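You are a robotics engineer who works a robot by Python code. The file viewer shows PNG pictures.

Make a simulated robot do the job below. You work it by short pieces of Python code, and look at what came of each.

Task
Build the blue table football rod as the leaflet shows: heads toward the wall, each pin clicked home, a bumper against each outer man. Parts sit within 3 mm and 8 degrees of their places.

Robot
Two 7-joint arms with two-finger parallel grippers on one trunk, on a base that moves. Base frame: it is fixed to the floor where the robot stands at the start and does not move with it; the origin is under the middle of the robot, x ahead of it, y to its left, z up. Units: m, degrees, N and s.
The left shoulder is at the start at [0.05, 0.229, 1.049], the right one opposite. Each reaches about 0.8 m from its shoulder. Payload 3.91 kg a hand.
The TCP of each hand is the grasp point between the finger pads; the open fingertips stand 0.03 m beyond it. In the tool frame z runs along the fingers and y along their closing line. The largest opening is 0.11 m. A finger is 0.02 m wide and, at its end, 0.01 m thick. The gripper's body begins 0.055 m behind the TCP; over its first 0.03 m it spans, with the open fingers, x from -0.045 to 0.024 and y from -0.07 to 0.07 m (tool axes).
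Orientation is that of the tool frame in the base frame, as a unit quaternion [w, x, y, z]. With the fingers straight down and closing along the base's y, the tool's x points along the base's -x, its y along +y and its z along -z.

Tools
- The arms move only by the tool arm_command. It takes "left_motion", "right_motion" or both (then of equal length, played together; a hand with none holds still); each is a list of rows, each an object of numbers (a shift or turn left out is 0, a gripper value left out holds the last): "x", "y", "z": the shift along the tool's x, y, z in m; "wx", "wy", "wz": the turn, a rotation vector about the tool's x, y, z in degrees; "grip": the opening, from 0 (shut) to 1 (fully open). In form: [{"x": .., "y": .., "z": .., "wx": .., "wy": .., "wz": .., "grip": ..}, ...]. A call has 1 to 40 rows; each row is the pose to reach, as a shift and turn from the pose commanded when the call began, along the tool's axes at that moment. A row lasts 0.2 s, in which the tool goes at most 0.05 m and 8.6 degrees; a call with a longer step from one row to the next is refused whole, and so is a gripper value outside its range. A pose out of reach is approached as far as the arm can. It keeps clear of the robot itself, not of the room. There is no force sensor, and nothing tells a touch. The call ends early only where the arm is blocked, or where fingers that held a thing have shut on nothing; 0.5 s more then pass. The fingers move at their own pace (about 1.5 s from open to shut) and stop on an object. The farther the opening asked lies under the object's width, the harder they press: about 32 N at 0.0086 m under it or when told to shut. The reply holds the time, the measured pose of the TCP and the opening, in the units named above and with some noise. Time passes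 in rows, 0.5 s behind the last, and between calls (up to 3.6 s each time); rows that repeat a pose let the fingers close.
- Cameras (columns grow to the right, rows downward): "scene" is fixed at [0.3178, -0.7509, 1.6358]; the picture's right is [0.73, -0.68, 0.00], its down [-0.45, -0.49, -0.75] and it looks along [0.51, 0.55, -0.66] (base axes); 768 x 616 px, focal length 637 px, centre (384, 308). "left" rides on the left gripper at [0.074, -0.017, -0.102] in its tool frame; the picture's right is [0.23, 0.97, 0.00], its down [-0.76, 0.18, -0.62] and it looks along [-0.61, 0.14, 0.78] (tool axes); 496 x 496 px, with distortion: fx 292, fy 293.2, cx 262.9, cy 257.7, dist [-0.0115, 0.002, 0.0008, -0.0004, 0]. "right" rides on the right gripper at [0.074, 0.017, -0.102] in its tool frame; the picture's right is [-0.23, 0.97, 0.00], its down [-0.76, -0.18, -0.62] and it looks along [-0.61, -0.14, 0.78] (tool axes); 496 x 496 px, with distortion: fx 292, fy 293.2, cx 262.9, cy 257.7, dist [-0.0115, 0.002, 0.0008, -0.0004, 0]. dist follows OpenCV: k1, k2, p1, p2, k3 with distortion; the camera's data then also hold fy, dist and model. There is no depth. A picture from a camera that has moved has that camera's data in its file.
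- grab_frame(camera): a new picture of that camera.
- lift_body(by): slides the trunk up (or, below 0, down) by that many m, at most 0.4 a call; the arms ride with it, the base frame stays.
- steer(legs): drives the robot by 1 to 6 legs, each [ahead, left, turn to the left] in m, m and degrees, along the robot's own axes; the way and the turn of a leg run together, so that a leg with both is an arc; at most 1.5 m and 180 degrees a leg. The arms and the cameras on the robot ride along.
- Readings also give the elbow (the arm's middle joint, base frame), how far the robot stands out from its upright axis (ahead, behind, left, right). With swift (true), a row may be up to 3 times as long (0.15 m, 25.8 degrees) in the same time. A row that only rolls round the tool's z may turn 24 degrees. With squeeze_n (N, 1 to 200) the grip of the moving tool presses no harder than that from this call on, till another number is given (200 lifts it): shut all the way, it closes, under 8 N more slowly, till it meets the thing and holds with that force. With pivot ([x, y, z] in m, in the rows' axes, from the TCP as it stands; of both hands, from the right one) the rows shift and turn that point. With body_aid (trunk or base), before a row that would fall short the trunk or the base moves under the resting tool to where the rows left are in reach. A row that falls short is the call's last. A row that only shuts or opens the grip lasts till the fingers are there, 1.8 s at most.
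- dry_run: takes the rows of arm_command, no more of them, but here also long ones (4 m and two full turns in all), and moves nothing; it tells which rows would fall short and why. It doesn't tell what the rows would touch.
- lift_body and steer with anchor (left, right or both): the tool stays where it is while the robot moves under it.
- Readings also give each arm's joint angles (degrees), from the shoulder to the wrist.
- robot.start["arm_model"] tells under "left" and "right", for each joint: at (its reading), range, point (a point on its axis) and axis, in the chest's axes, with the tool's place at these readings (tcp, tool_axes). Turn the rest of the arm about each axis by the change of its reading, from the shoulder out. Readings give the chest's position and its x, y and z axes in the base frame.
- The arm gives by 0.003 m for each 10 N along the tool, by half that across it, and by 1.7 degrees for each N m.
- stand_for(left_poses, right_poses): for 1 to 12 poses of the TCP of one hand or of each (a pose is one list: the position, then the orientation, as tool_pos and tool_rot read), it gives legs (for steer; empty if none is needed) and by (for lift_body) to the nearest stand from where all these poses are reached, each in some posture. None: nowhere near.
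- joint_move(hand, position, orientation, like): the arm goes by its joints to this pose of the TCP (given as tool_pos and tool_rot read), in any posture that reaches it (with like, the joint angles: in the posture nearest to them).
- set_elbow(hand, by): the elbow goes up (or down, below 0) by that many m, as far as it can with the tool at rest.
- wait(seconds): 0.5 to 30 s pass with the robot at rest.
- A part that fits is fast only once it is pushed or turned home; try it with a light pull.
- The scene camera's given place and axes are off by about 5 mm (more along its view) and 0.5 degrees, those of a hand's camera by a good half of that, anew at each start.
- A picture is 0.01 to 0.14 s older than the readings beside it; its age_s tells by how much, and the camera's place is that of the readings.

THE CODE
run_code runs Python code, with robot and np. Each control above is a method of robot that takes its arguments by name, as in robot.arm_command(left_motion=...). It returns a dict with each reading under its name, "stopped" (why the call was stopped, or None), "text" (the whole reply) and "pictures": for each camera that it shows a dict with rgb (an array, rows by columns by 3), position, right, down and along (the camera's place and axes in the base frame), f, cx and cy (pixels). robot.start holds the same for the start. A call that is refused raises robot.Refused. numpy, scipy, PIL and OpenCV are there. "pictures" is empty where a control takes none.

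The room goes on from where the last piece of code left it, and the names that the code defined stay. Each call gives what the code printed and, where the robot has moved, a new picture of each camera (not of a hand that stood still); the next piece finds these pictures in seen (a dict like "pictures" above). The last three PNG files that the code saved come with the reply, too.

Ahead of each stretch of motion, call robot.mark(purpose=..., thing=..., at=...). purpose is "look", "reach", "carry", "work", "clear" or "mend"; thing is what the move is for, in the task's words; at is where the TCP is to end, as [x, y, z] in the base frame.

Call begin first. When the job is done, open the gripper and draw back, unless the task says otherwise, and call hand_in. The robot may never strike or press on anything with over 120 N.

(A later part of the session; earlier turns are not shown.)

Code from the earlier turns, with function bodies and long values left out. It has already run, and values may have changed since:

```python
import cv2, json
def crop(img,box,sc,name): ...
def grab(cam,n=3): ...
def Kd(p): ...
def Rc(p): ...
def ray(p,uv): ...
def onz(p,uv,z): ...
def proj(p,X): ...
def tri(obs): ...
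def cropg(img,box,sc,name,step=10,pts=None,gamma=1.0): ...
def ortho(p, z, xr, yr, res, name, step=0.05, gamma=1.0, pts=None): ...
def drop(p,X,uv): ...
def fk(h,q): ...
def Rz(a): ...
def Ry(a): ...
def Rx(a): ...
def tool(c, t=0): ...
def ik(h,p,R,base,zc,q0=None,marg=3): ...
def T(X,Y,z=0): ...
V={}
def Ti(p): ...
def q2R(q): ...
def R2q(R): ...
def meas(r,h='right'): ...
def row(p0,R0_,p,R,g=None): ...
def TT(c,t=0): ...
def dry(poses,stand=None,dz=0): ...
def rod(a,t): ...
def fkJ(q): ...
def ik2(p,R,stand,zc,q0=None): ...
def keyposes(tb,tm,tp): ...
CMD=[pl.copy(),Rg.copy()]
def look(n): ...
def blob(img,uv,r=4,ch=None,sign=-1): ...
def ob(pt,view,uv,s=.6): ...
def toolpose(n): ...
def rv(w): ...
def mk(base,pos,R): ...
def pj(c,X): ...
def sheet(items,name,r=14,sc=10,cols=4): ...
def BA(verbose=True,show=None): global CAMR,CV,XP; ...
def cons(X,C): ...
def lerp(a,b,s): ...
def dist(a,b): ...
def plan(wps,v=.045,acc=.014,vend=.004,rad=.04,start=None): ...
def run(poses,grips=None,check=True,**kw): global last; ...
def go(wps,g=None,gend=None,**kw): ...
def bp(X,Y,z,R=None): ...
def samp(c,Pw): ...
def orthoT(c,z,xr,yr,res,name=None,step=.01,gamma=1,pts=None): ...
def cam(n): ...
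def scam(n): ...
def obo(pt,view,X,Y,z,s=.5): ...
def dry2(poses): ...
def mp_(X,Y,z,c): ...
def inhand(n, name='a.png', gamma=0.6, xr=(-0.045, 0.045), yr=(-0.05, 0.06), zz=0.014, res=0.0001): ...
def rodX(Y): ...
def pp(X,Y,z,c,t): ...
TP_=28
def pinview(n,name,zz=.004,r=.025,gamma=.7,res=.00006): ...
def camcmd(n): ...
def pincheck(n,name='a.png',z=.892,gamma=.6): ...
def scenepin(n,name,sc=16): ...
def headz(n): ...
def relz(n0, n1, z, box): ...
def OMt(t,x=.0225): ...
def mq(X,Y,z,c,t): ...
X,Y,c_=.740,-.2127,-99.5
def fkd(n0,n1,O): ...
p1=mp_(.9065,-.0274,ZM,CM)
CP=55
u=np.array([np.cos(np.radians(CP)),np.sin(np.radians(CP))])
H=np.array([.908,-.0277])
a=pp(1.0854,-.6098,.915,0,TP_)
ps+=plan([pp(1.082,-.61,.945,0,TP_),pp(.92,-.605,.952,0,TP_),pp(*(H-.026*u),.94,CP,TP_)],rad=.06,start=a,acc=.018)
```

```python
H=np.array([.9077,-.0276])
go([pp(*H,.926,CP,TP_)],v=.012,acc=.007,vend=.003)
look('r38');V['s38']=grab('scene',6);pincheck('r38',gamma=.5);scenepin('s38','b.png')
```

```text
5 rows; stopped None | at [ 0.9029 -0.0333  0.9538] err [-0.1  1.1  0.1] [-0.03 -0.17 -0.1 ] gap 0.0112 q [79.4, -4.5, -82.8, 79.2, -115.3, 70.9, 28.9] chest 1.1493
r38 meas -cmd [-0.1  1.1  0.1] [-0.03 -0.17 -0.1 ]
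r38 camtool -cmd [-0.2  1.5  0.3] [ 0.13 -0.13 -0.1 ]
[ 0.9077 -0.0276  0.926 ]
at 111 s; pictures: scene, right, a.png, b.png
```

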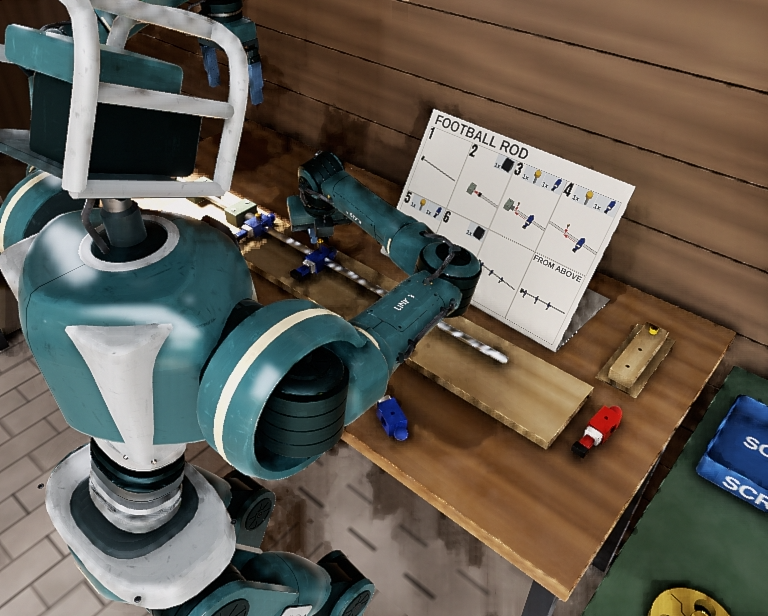

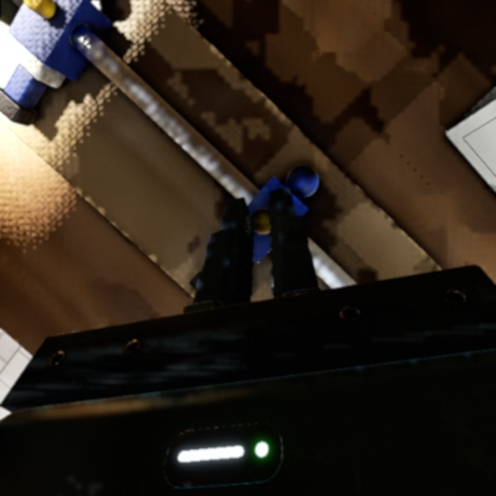

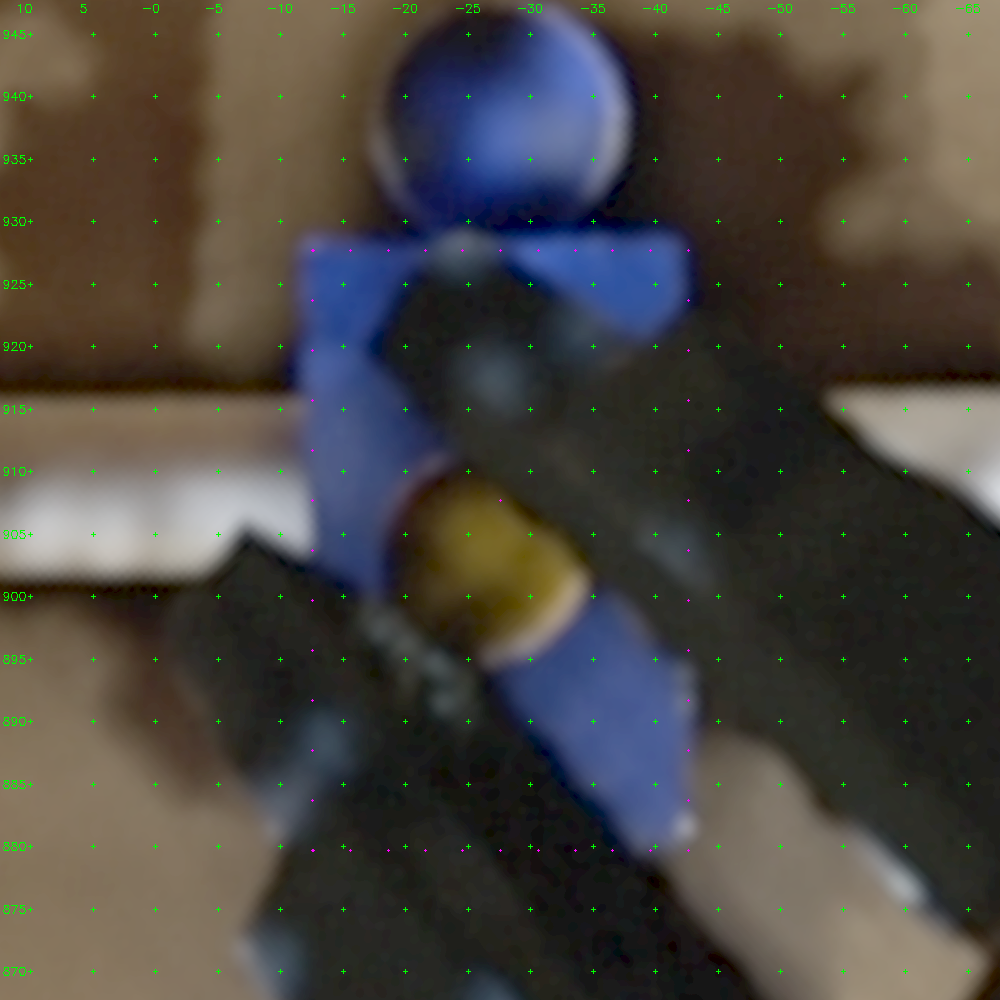

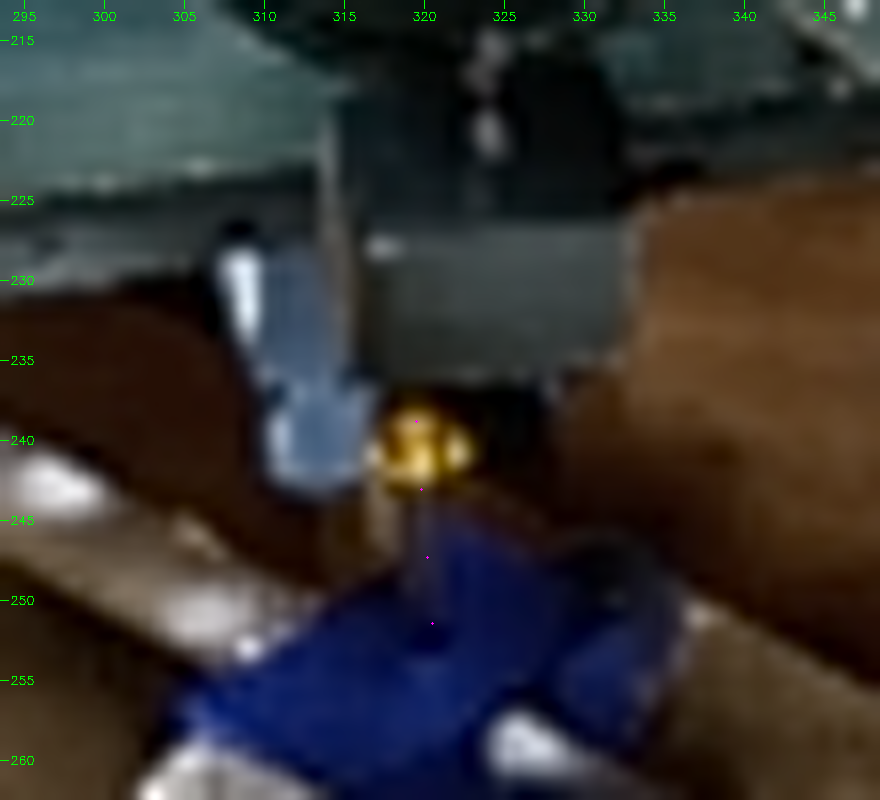

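```python
H=np.array([.9083,-.0273])
robot.mark(purpose='work',thing='second pin',at=pp(*H,.898,CP,TP_)[0].tolist())
run([pp(*H,z,CP,TP_) for z in(.924,.921,.918,.915,.912,.909,.906)])
look('r39');z=headz('r39');print(z)
if z[0]<.9095:
    run([pp(*H,z,CP,TP_) for z in(.903,.900,.897,.894,.891,.889,.8875)])
    look('r40');print(headz('r40'));n='40'
else: n='39'
V['s'+n]=grab('scene',6);pincheck('r'+n,gamma=.5);scenepin('s'+n,'b.png')
```

```text
7 rows; stopped None | at [ 0.9041 -0.0335  0.9352] err [0.5 0.6 1.5] [ 0.11 -0.23 -0.09] gap 0.0112 q [77.7, -4.3, -84.2, 78.9, -116.8, 69.1, 29.0] chest 1.1493
r39 meas -cmd [0.5 0.6 1.5] [ 0.11 -0.23 -0.09]
r39 camtool -cmd [-0.2 -1.3  1.6] [ 0.01 -0.34  0.03]
(np.float64(0.9076), np.float64(0.9084))
7 rows; stopped None | at [ 0.9032 -0.0347  0.9266] err [-0.3 -0.7 11.4] [ 0.46 -0.47 -0.02] gap 0.0112 q [76.7, -4.2, -84.9, 78.6, -117.8, 67.9, 29.0] chest 1.1495
r40 meas -cmd [-0.3 -0.7 11.4] [ 0.46 -0.47 -0.02]
r40 camtool -cmd [ 0.1 -2.3 10.7] [ 0.37 -0.59 -0.03]
(np.float64(0.8986), np.float64(0.8984))
[ 0.9083 -0.0273  0.8875]
at 114 s; pictures: scene, right, a.png, b.png
```

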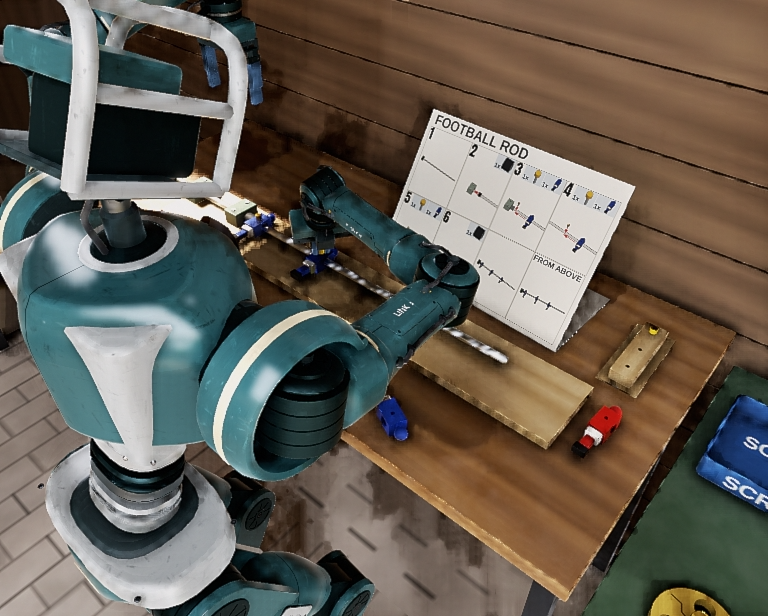

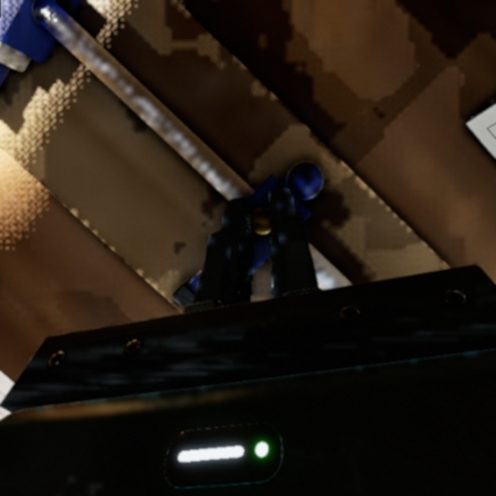

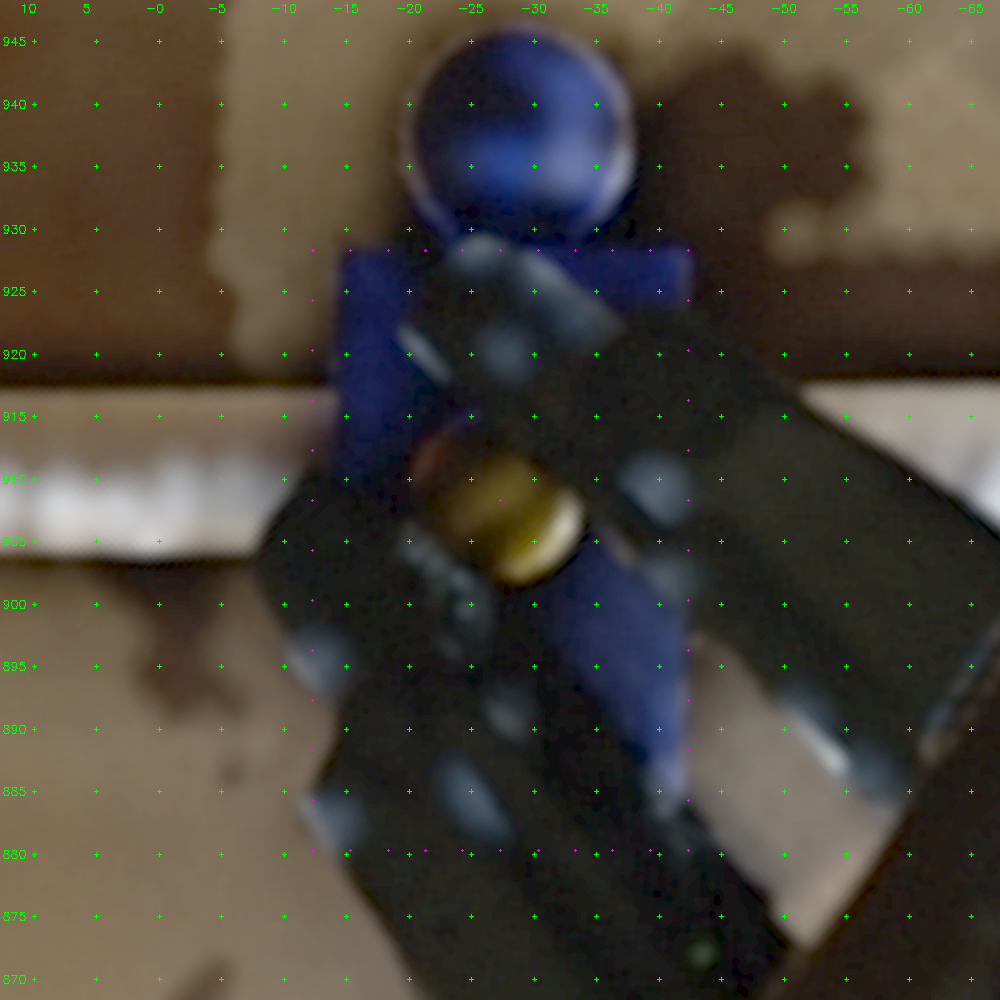

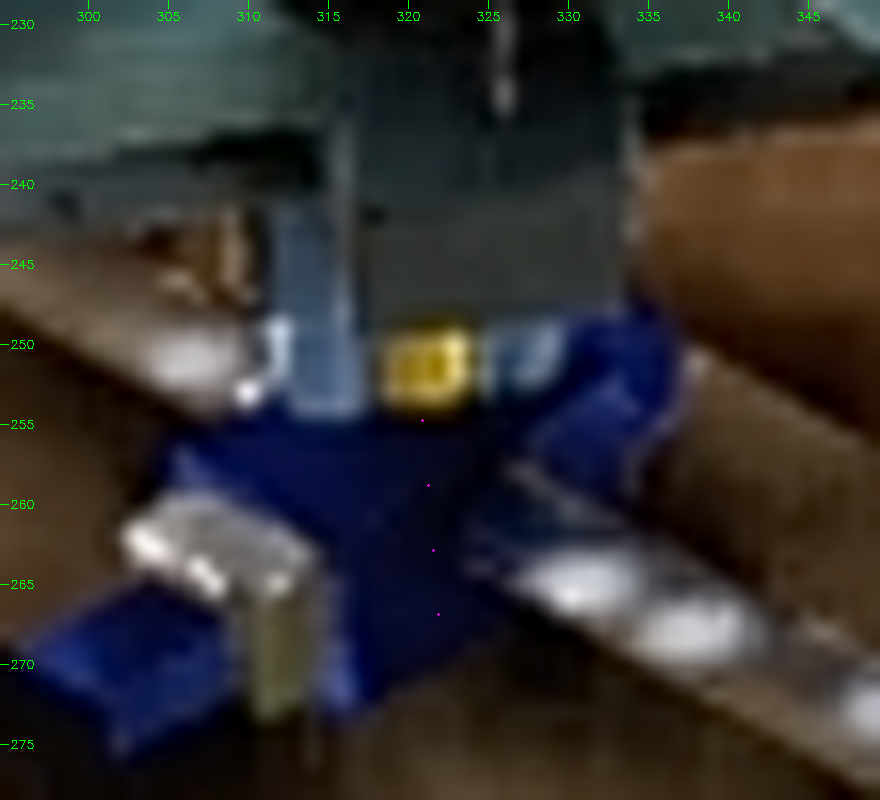

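```python
H=np.array([.9083,-.028])
run([pp(*H,z,CP,TP_) for z in(.892,.897,.9005,.9027)])
look('r41');print(headz('r41'),relz('r40','r41',.88,(.84,.92),(.125,.145)))
X,Y=.706,-.383
def mf(X,Y,z,c,t=0):
    R=TT(c+180,t);return (T(X,Y,z)-R@OMt(t,-.0225),R)
for t in(0,):
    print(dry2([pp(.9,-.035,.955,CP,28),mf(X,Y,.92,-116,t),mf(X,Y,.86,-116,t),mf(X+.005,Y,.92,-112,t),mf(.909,-.50,.925,0,t),mf(.909,-.50,.878,0,t),mf(.908,-.213,.878,0,t)]))
    for P_ in (mf(X,Y,.92,-116,t),mf(X,Y,.86,-116,t),mf(.909,-.50,.878,0,t),mf(.908,-.213,.878,0,t)):print(ik2(*P_,(.4388,-.2146,-.3),1.15))
```

```text
4 rows; stopped None | at [ 0.9032 -0.0344  0.9272] err [-0.4  0.4 -3.2] [0.11 0.25 0.11] gap 0.0112 q [77.0, -4.2, -84.6, 78.5, -116.8, 68.6, 28.7] chest 1.1496
r41 meas -cmd [-0.4  0.4 -3.2] [0.11 0.25 0.11]
r41 camtool -cmd [-0.7 -1.2 -3.5] [ 0.06  0.21 -0.12]
Traceback (most recent call last):
  File "code62", line 3, in <module>
    look('r41');print(headz('r41'),relz('r40','r41',.88,(.84,.92),(.125,.145)))
                                   ~~~~^^^^^^^^^^^^^^^^^^^^^^^^^^^^^^^^^^^^^^^
TypeError: relz() takes 4 positional arguments but 5 were given
at 116 s; pictures: scene
```

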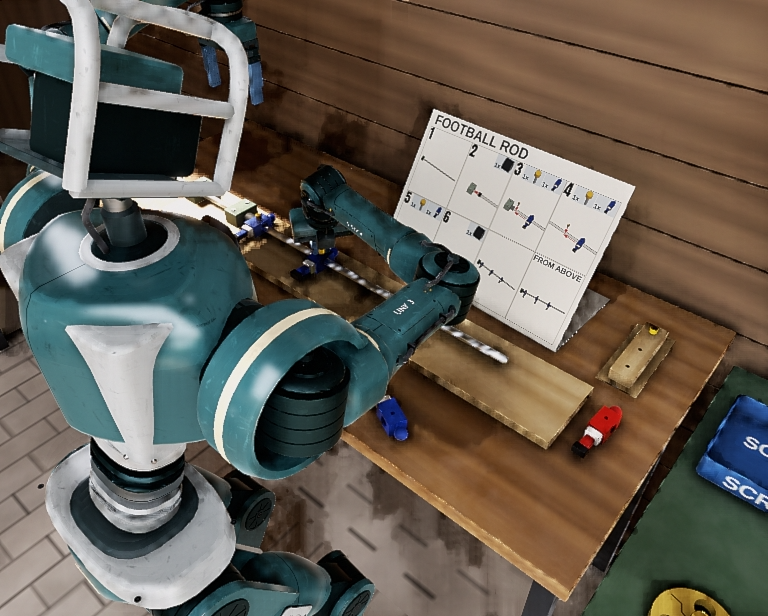

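```python
print(headz('r41'))
X,Y=.706,-.383
def mf(X,Y,z,c,t=0):
    R=TT(c+180,t);return (T(X,Y,z)-R@OMt(t,-.0225),R)
for t in(0,-10):
    print(t,OMt(t,-.0225),dry2([pp(.9,-.035,.955,CP,28),mf(X,Y,.92,-116,t),mf(X,Y,.86,-116,t),mf(X+.005,Y,.92,-112,t),mf(.909,-.50,.925,0,t),mf(.909,-.50,.878,0,t),mf(.908,-.213,.878,0,t)]))
    for P_ in (mf(X,Y,.92,-116,t),mf(X,Y,.86,-116,t),mf(.909,-.50,.878,0,t),mf(.908,-.213,.878,0,t)):print(ik2(*P_,(.4388,-.2146,-.3),1.15))
BA(show=['h1','h2','h3','m2','M2'])
```

```text
(np.float64(0.8994), np.float64(0.9006))
0 [-0.0225  0.      0.021 ] every row is in reach
(array([  97.,   47., -102.,  141.,  -92.,   82.,   29.]), np.float64(0.0), 3, np.float64(1.17))
(array([  84.,   47., -104.,  138., -106.,   81.,   29.]), np.float64(0.0), 6, np.float64(1.12))
(array([  86.,   58.,  -96.,  104.,  -94.,   81., -134.]), np.float64(0.0), 34, np.float64(1.14))
(array([  91.,   12., -102.,   89.,  -89.,   78., -104.]), np.float64(0.0), 35, np.float64(1.15))
-10 [-0.0225  0.      0.0266] every row is in reach
(array([ 103.,   38., -108.,  135.,  -84.,   84.,   30.]), np.float64(0.0), 9, np.float64(1.2))
(array([  91.,   37., -110.,  133.,  -97.,   84.,   31.]), np.float64(0.0), 11, np.float64(1.15))
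(array([  82.,   63.,  -92.,  113., -105.,   76., -129.]), np.float64(0.0), 31, np.float64(1.13))
(array([  92.,   14., -103.,   97., -100.,   76.,  -95.]), np.float64(0.0), 37, np.float64(1.15))
cost 27.1 82 scene [-1.98  1.01  0.25  0.32 -0.22 -0.19] right [-1.1   1.59 -1.15 -0.09 -0.1   0.24] [0.46 0.46 0.52 0.13 0.13 0.11] left [-7.58  2.56  3.75 -0.29 -0.03 -0.08]
M2 [ 0.9083 -0.0275  0.8933] [0.6 0.7 1.4] r34:0.2 r33:0.2
h1 [0.9076 0.1565 0.8862] [0.4 0.4 1. ] l1:0.3 r8:0.1 r9:0.2
h2 [ 0.9079 -0.0283  0.8862] [0.5 0.6 1. ] l1:0.3 s0:0.4 r7:0.2
h3 [ 0.9088 -0.2129  0.8862] [0.7 0.7 1. ] s0:0.5 r34:0.2
m2 [ 0.7058 -0.3829  0.8746] [0.5 0.5 0.9] s0:0.2 r1:0.1 r4:0.0
at 116 s; pictures: scene
```

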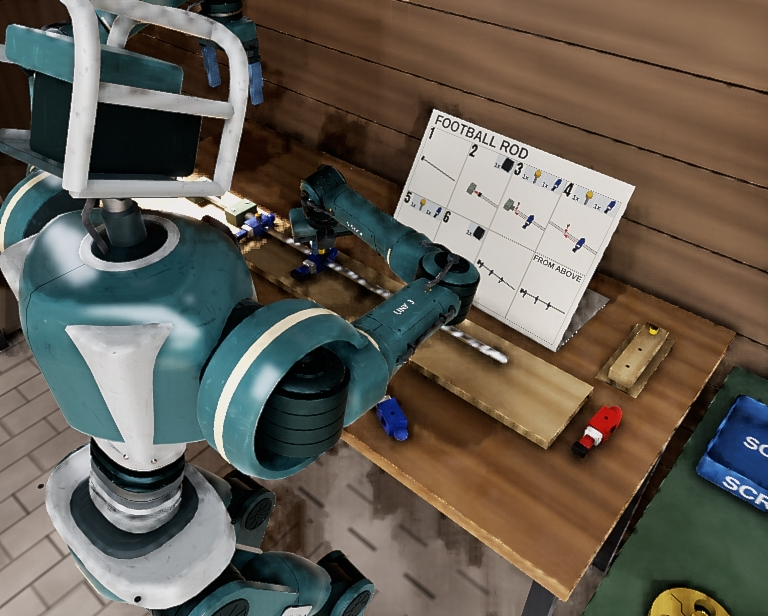

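```python
d=relz('r40','r41',.892,(.915,.95,-.047,-.01));print(d)
assert abs(d[0][2])<1.2
TF=-5;OF=OMt(TF,-.0225)
p1=pp(*H,.899,CP,TP_)
robot.mark(purpose='clear',thing='second pin',at=(p1[0]+[0,0,.05]).tolist())
run([p1,p1],{1:.03/.11})
robot.mark(purpose='reach',thing='third blue man',at=mf(X,Y,.8603,-116,TF)[0].tolist())
go([pp(.903,-.035,.955,CP,28),mf(X,Y,.91,-116,TF)],g=.05)
look('r42');V['s42']=grab('scene',6);V['l42']=grab('left',6)
orthoT(camcmd('r42'),.8745,(.665,.765),(-.43,-.30),.00013,'a.png',gamma=.6)
cropg(V['s42']['rgb'],(225,200,345,290),9,'b.png',5,gamma=.7)
cropg(V['l42']['rgb'],(60,10,290,140),5,'c.png',10,gamma=.6)
```

```text
(array([-0.22, -0.27,  1.37]), 0.226)
Traceback (most recent call last):
  File "code64", line 2, in <module>
    assert abs(d[0][2])<1.2
           ^^^^^^^^^^^^^^^^
AssertionError
at 116 s; pictures: none, as the robot has not moved
```

```python
V['s41']=grab('scene',8)
def shift(a,b,box):
    A=V[a]['rgb'].astype(np.float32).mean(2);B=V[b]['rgb'].astype(np.float32).mean(2)
    W=np.float32([[1,0,box[0]],[0,1,box[1]]])
    cc,W=cv2.findTransformECC(A[box[1]:box[3],box[0]:box[2]],B,W,cv2.MOTION_TRANSLATION,(3,100,1e-6),None,3)
    return round(cc,3),(W[:,2]-box[:2]).round(2)
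for nm,box in dict(pin=(311,247,331,257),body=(290,212,338,250),man=(292,257,322,282),head=(328,246,342,266)).items():print(nm,shift('s40','s41',box))
for nm,box in dict(man1=(2,2,70,75),leaf=(455,95,494,170),head=(280,155,330,205),foot=(168,275,195,308)).items():print(nm,shift('r40','r41',box))
sheet([('s40',(320,255),.7),('s41',(320,255),.7),('r40',(272,205),.45),('r41',(272,205),.45)],'a.png',r=30,sc=9,cols=2)
```

```text
pin (0.794, array([-4.6 ,  0.39]))
body (0.774, array([ 0.27, -0.94]))
man (0.988, array([-0.04,  0.08]))
head (0.928, array([ 0.31, -0.17]))
man1 (0.983, array([-0.08, -0.3 ]))
leaf (0.999, array([-0.25, -1.04]))
head (0.975, array([-0.21, -0.53]))
foot (0.865, array([-0.09, -1.24]))
at 116 s; pictures: a.png
```

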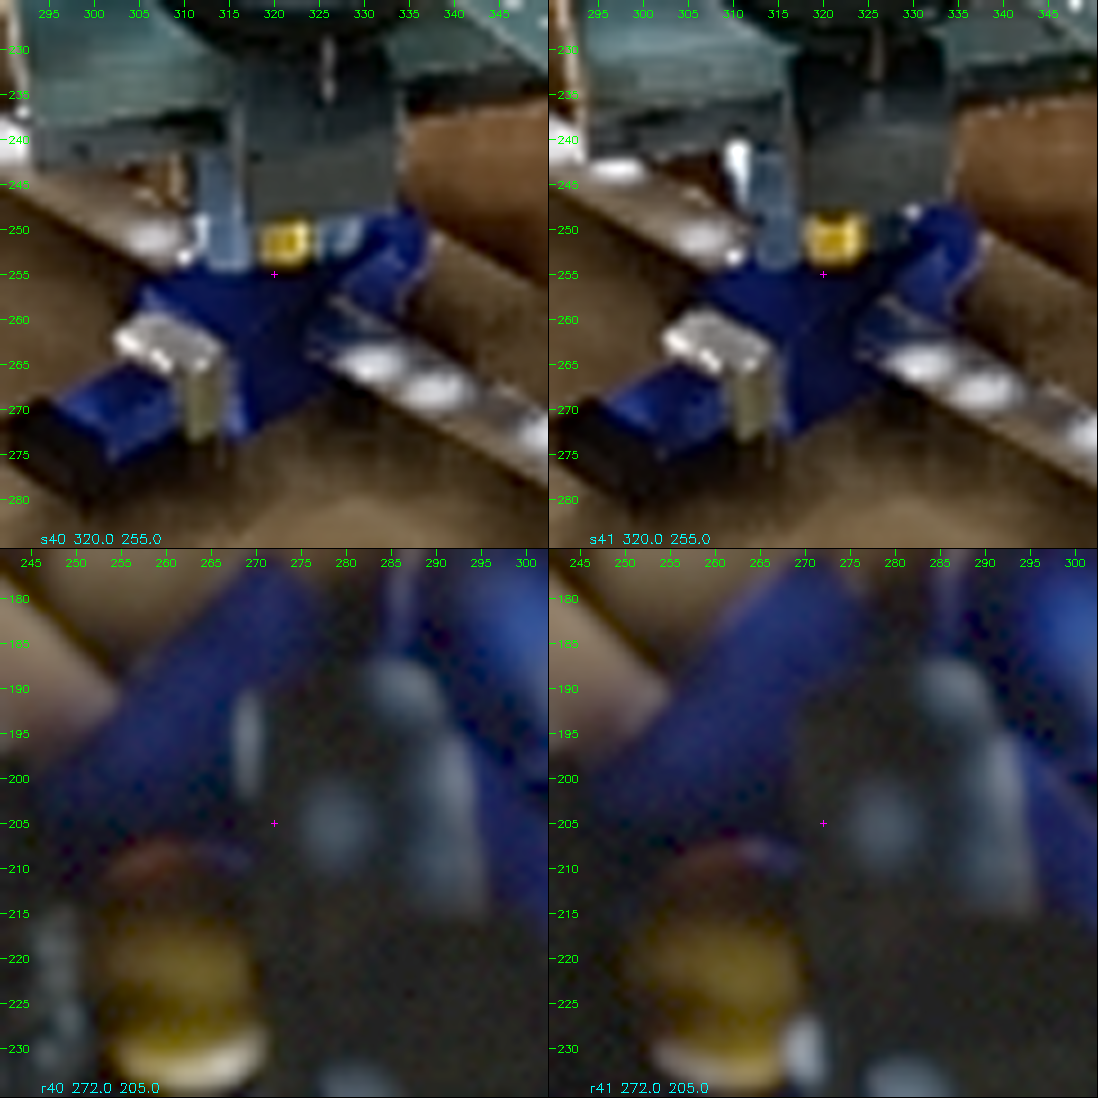

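```python
TF=-5;OF=OMt(TF,-.0225)
p1=pp(*H,.899,CP,TP_)
robot.mark(purpose='clear',thing='second pin',at=(p1[0]+[0,0,.05]).tolist())
run([p1,p1],{1:.03/.11})
robot.mark(purpose='reach',thing='third blue man',at=mf(X,Y,.8603,-116,TF)[0].tolist())
go([pp(.903,-.035,.955,CP,28),mf(X,Y,.912,-116,TF)],g=.05)
look('r42');V['s42']=grab('scene',6);V['l42']=grab('left',6)
orthoT(camcmd('r42'),.8745,(.665,.765),(-.43,-.30),.00013,'a.png',gamma=.6)
cropg(V['s42']['rgb'],(225,200,345,290),9,'b.png',5,gamma=.7)
cropg(V['l42']['rgb'],(60,10,290,140),5,'c.png',10,gamma=.6)
```

```text
2 rows; stopped None | at [ 0.9055 -0.0351  0.9278] err [ 1.9 -0.3  1.1] [ 0.37 -0.27  0.  ] gap 0.0301 q [77.0, -4.0, -84.6, 78.7, -117.3, 68.2, 28.8] chest 1.1498
14 rows; stopped None | at [ 0.7166 -0.3612  0.9345] err [-0.2 -0.2  0.7] [ 0.26  0.06 -0.02] gap 0.0501 q [80.3, 44.5, -86.8, 138.1, -94.8, 96.9, 29.3] chest 1.15
r42 meas -cmd [-0.2 -0.2  0.7] [ 0.26  0.06 -0.02]
r42 camtool -cmd [ 0.  -0.7 -0.8] [0.24 0.1  0.1 ]
at 119 s; pictures: scene, right, a.png, b.png, c.png
```

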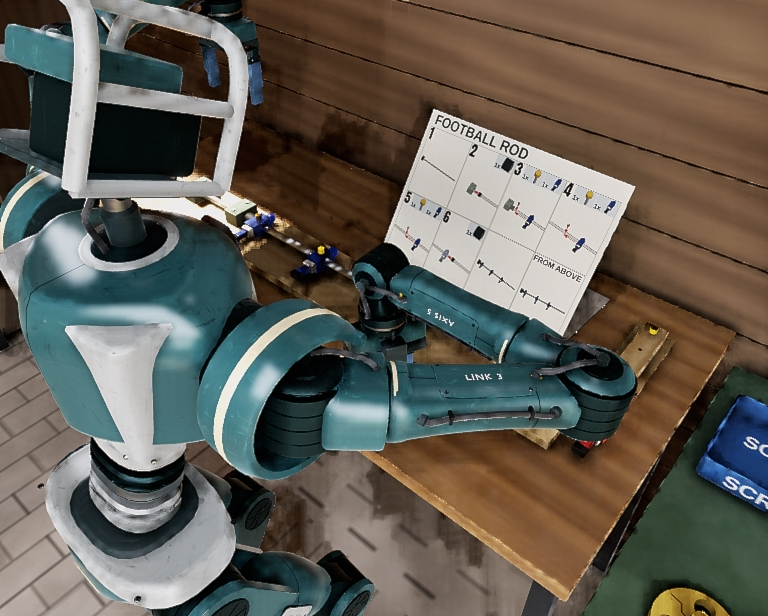

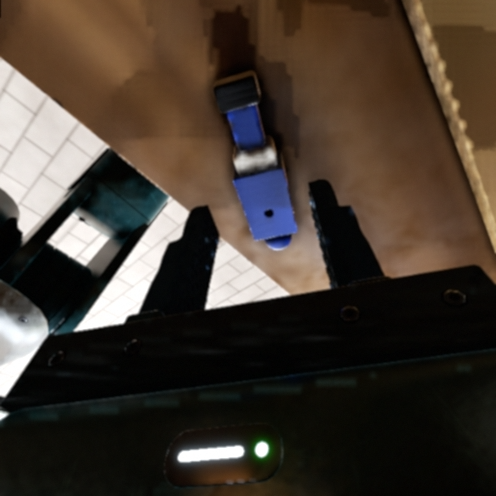

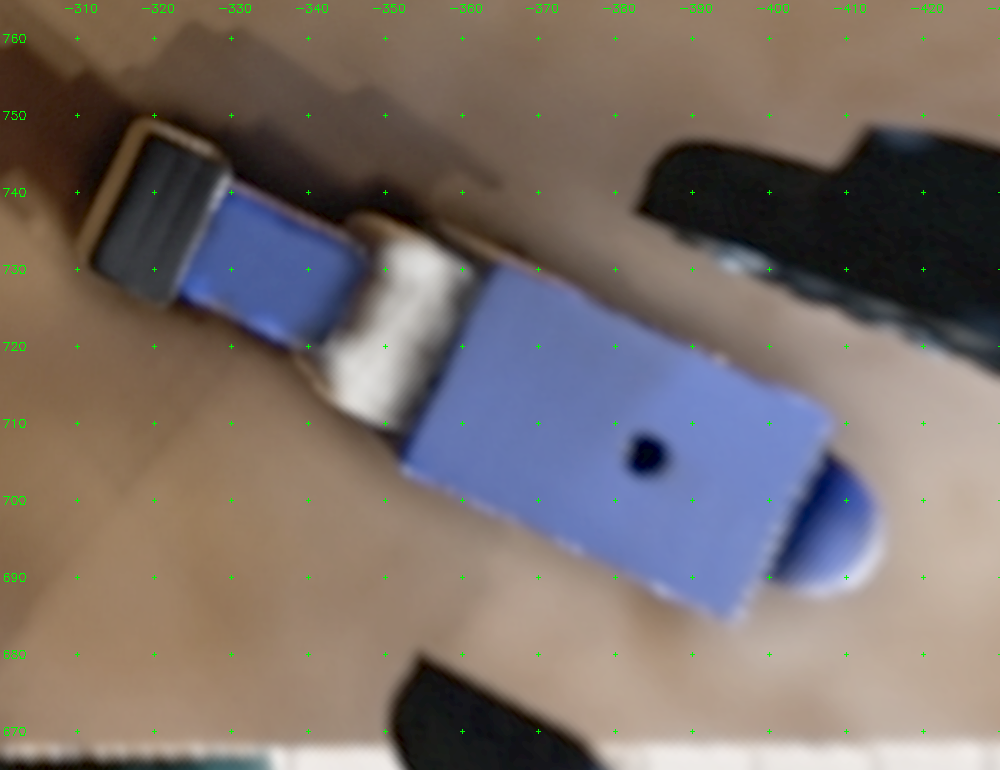

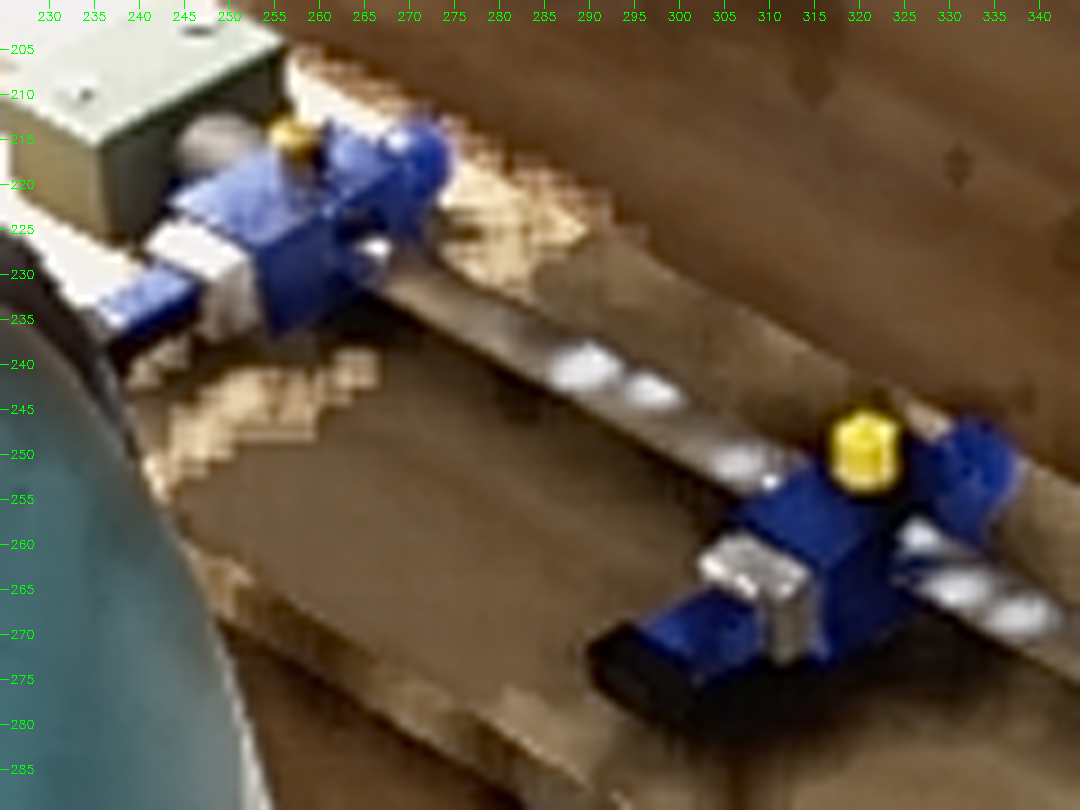

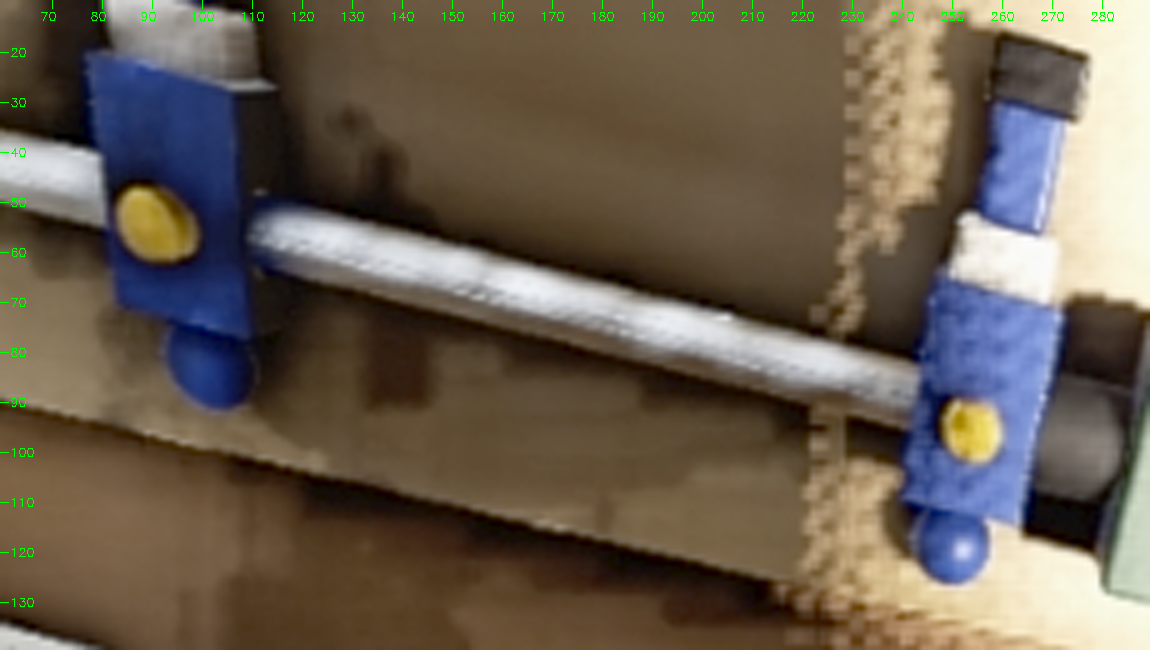

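```python
go([mf(.7059,-.3835,.8601,-115.7,TF)],g=.046,gend=0,v=.016,acc=.008,vend=.003)
look('r43')
def inhandF(n,name='a.png',gamma=.6,xr=(-.05,.04),yr=(-.05,.06),zz=.014,res=.0001):
    R=TT(180,TF);p=-R@OF;c=mk(V[n],p+R@CAMR['position'],R@CAMR['R'])
    orthoT(c,zz,xr,yr,res,name,gamma=gamma);return c
print(Ti(inhandF('r43')['position']))
```

```text
8 rows; stopped None | at [ 0.7176 -0.3615  0.8814] err [ 1.1 -0.1 -0.5] [0.11 0.13 0.25] gap 0.0296 q [73.9, 44.5, -92.4, 135.7, -105.5, 93.0, 27.1] chest 1.15
r43 meas -cmd [ 1.1 -0.1 -0.5] [0.11 0.13 0.25]
r43 camtool -cmd [ 1.2  0.1 -0.4] [ 0.26 -0.03  0.35]
[-0.1061  0.0186  0.1182]
at 122 s; pictures: scene, right, a.png
```

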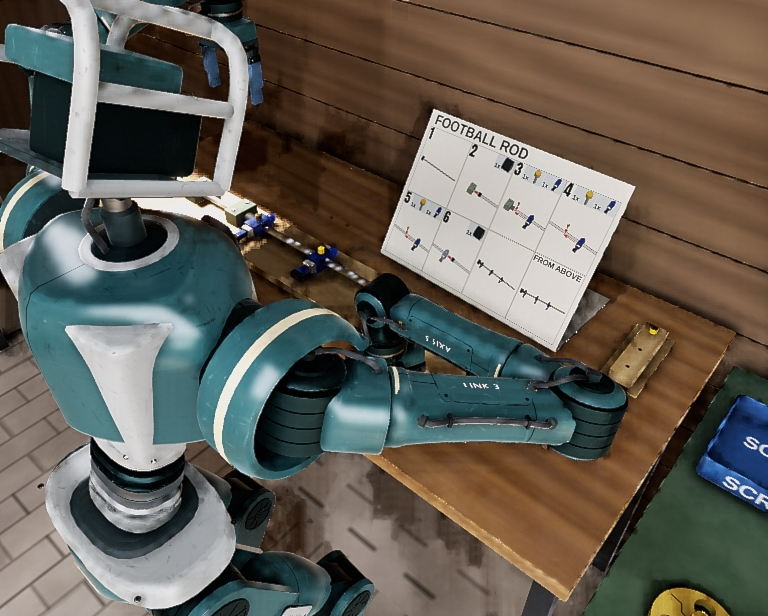

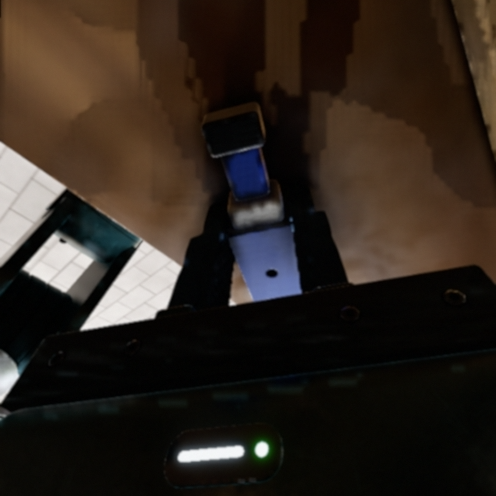

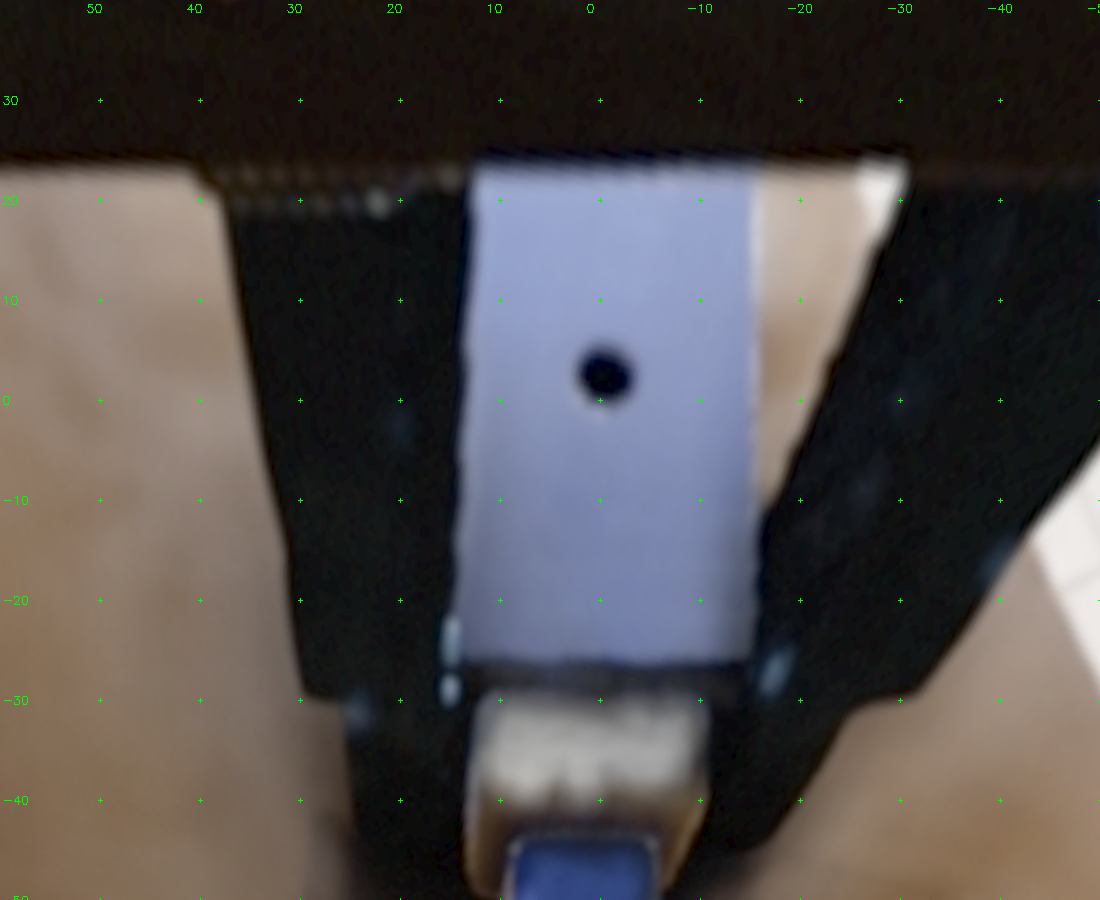

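```python
CM=.2;ZM=.878
robot.mark(purpose='carry',thing='third blue man',at=mf(.9076,-.486,ZM,CM,TF)[0].tolist())
go([mf(.716,-.387,.917,-111,TF),mf(.9076,-.494,.925,-4,TF),mf(.9076,-.486,ZM,CM,TF)],rad=.035,vend=.003)
look('r44');V['s44']=grab('scene',6)
inhandF('r44',yr=(-.03,.08));inhandF('r44','b.png',yr=(-.03,.08),xr=(-.02,.02),zz=0)
cropg(V['s44']['rgb'],(470,330,570,410),10,'c.png',5,gamma=.6)
```

```text
20 rows; stopped None | at [ 0.8832 -0.486   0.8996] err [ 0.1  0.1 -0.2] [ 0.04 -0.17 -0.24] gap 0.0295 q [80.6, 59.7, -89.8, 109.4, -101.0, 80.9, -129.6] chest 1.1505
r44 meas -cmd [ 0.1  0.1 -0.2] [ 0.04 -0.17 -0.24]
r44 camtool -cmd [ 1.6  0.9 -0.2] [ 0.09 -0.06 -0.08]
at 126 s; pictures: scene, right, a.png, b.png, c.png
```

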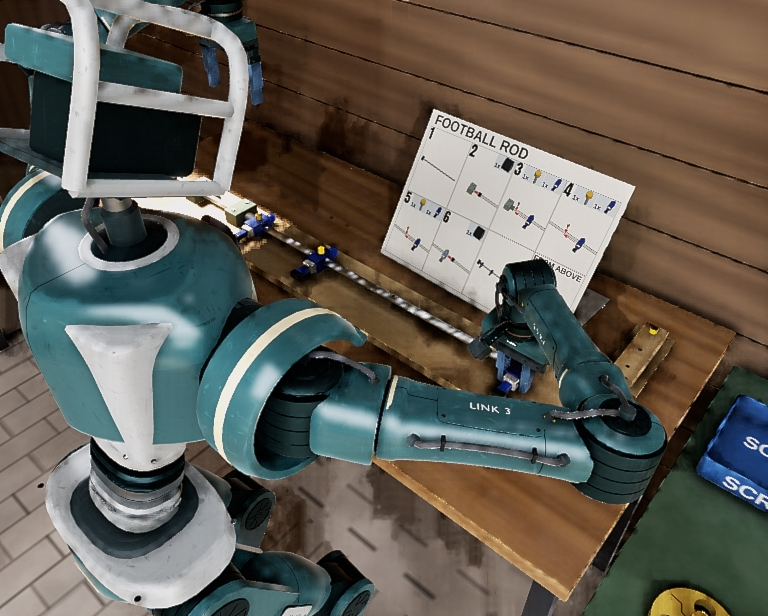

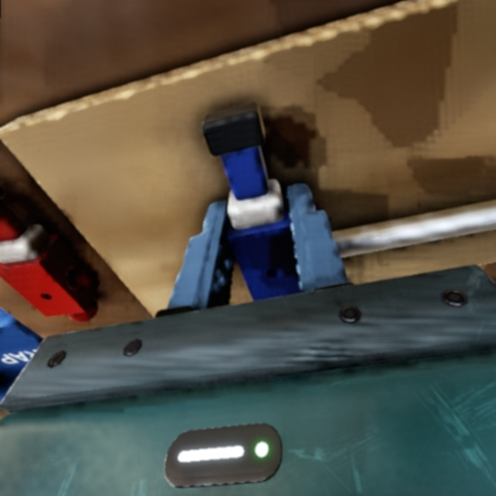

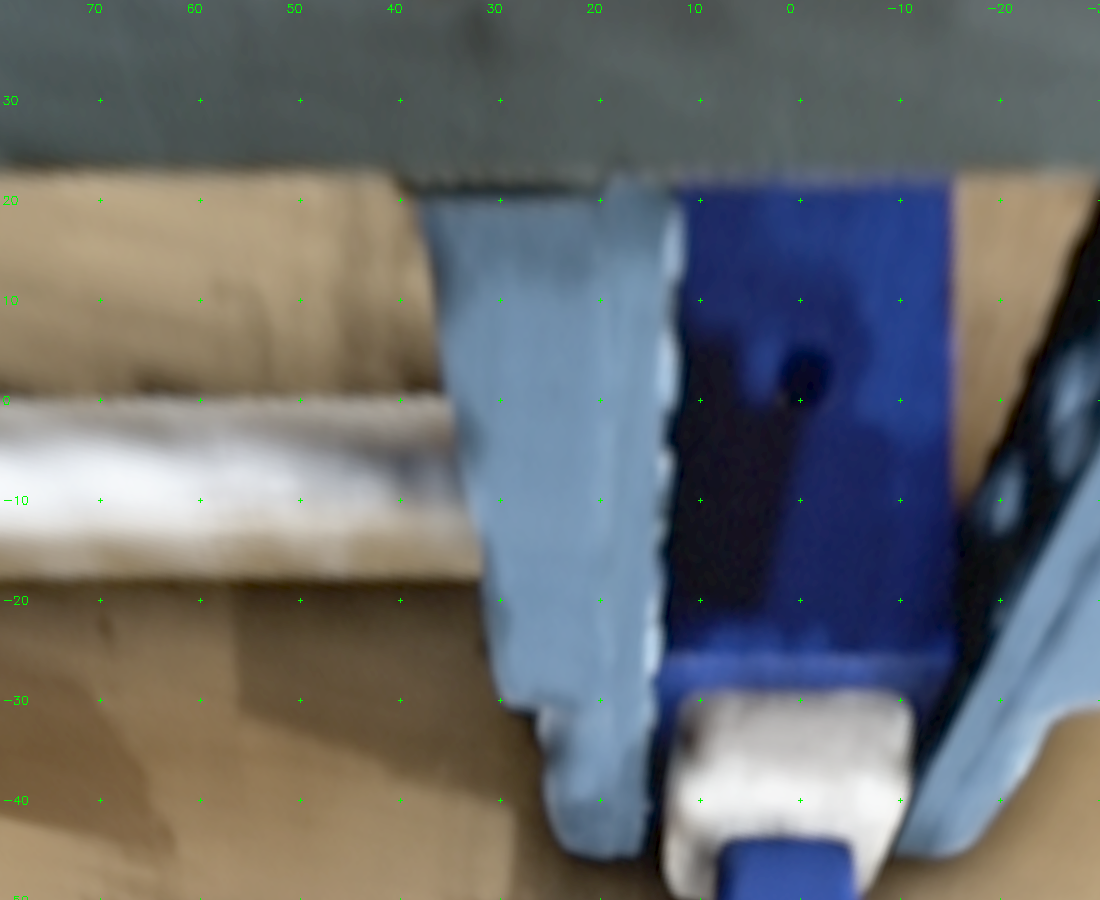

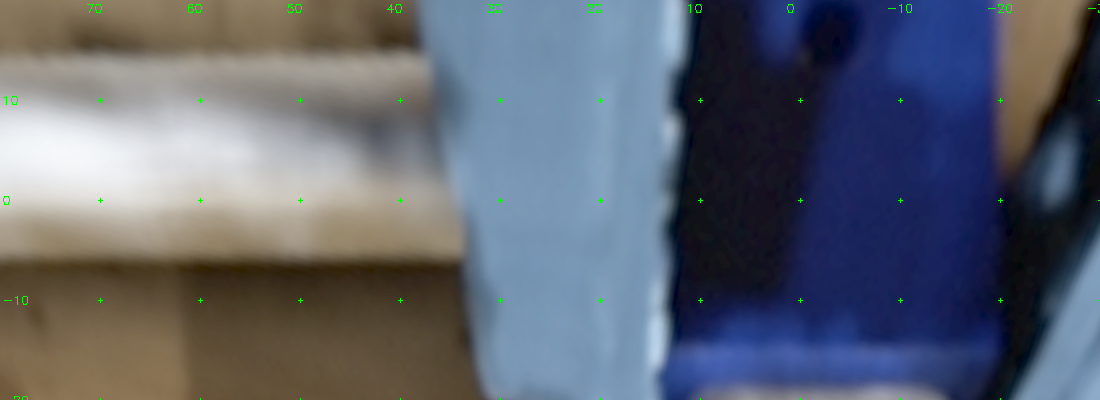

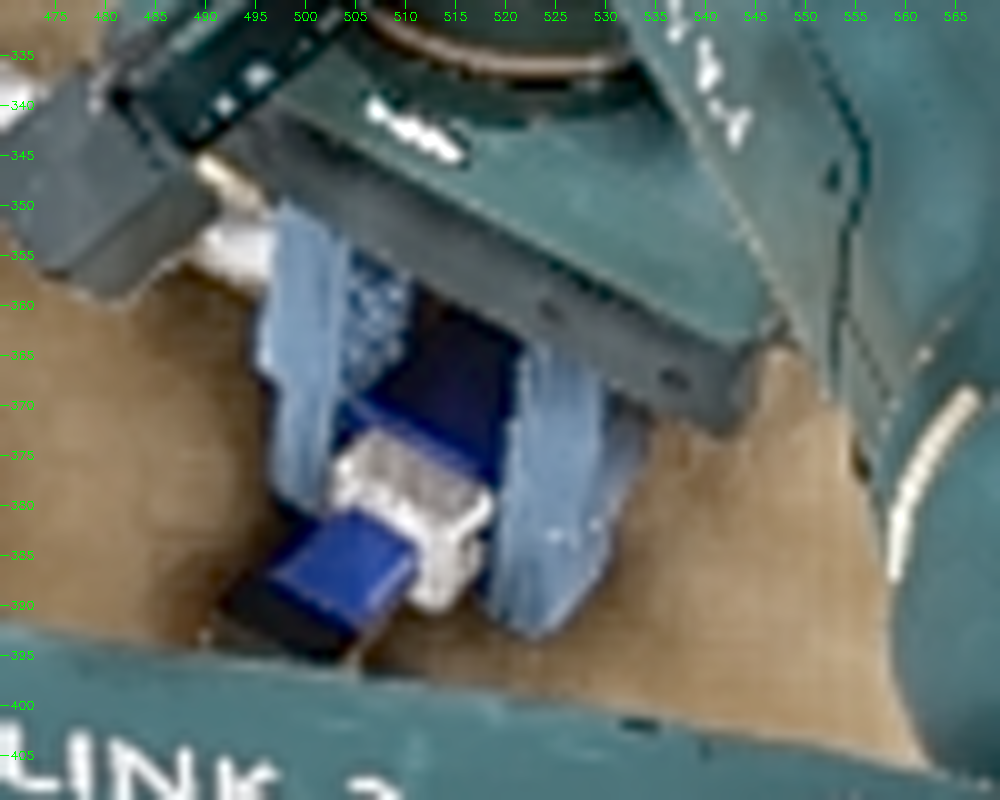

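```python
ZM=.8786
robot.mark(purpose='work',thing='third blue man',at=mf(.9075,-.213,ZM,CM,TF)[0].tolist())
go([mf(.9084,-.479,ZM,CM,TF),mf(.9083,-.432,ZM,CM,TF)],v=.007,acc=.004,vend=.005,rad=.002)
look('r45');inhandF('r45',yr=(-.05,.06),zz=0)
```

```text
9 rows; stopped None | at [ 0.8858 -0.4331  0.8995] err [ 2.  -1.  -0.9] [-0.06 -0.05 -0.24] gap 0.0295 q [80.5, 51.7, -89.5, 109.5, -102.2, 82.8, -121.6] chest 1.1505
r45 meas -cmd [ 2.  -1.  -0.9] [-0.06 -0.05 -0.24]
r45 camtool -cmd [2.5 0.3 0.1] [ 0.02 -0.02 -0.21]
at 128 s; pictures: scene, right, a.png
```

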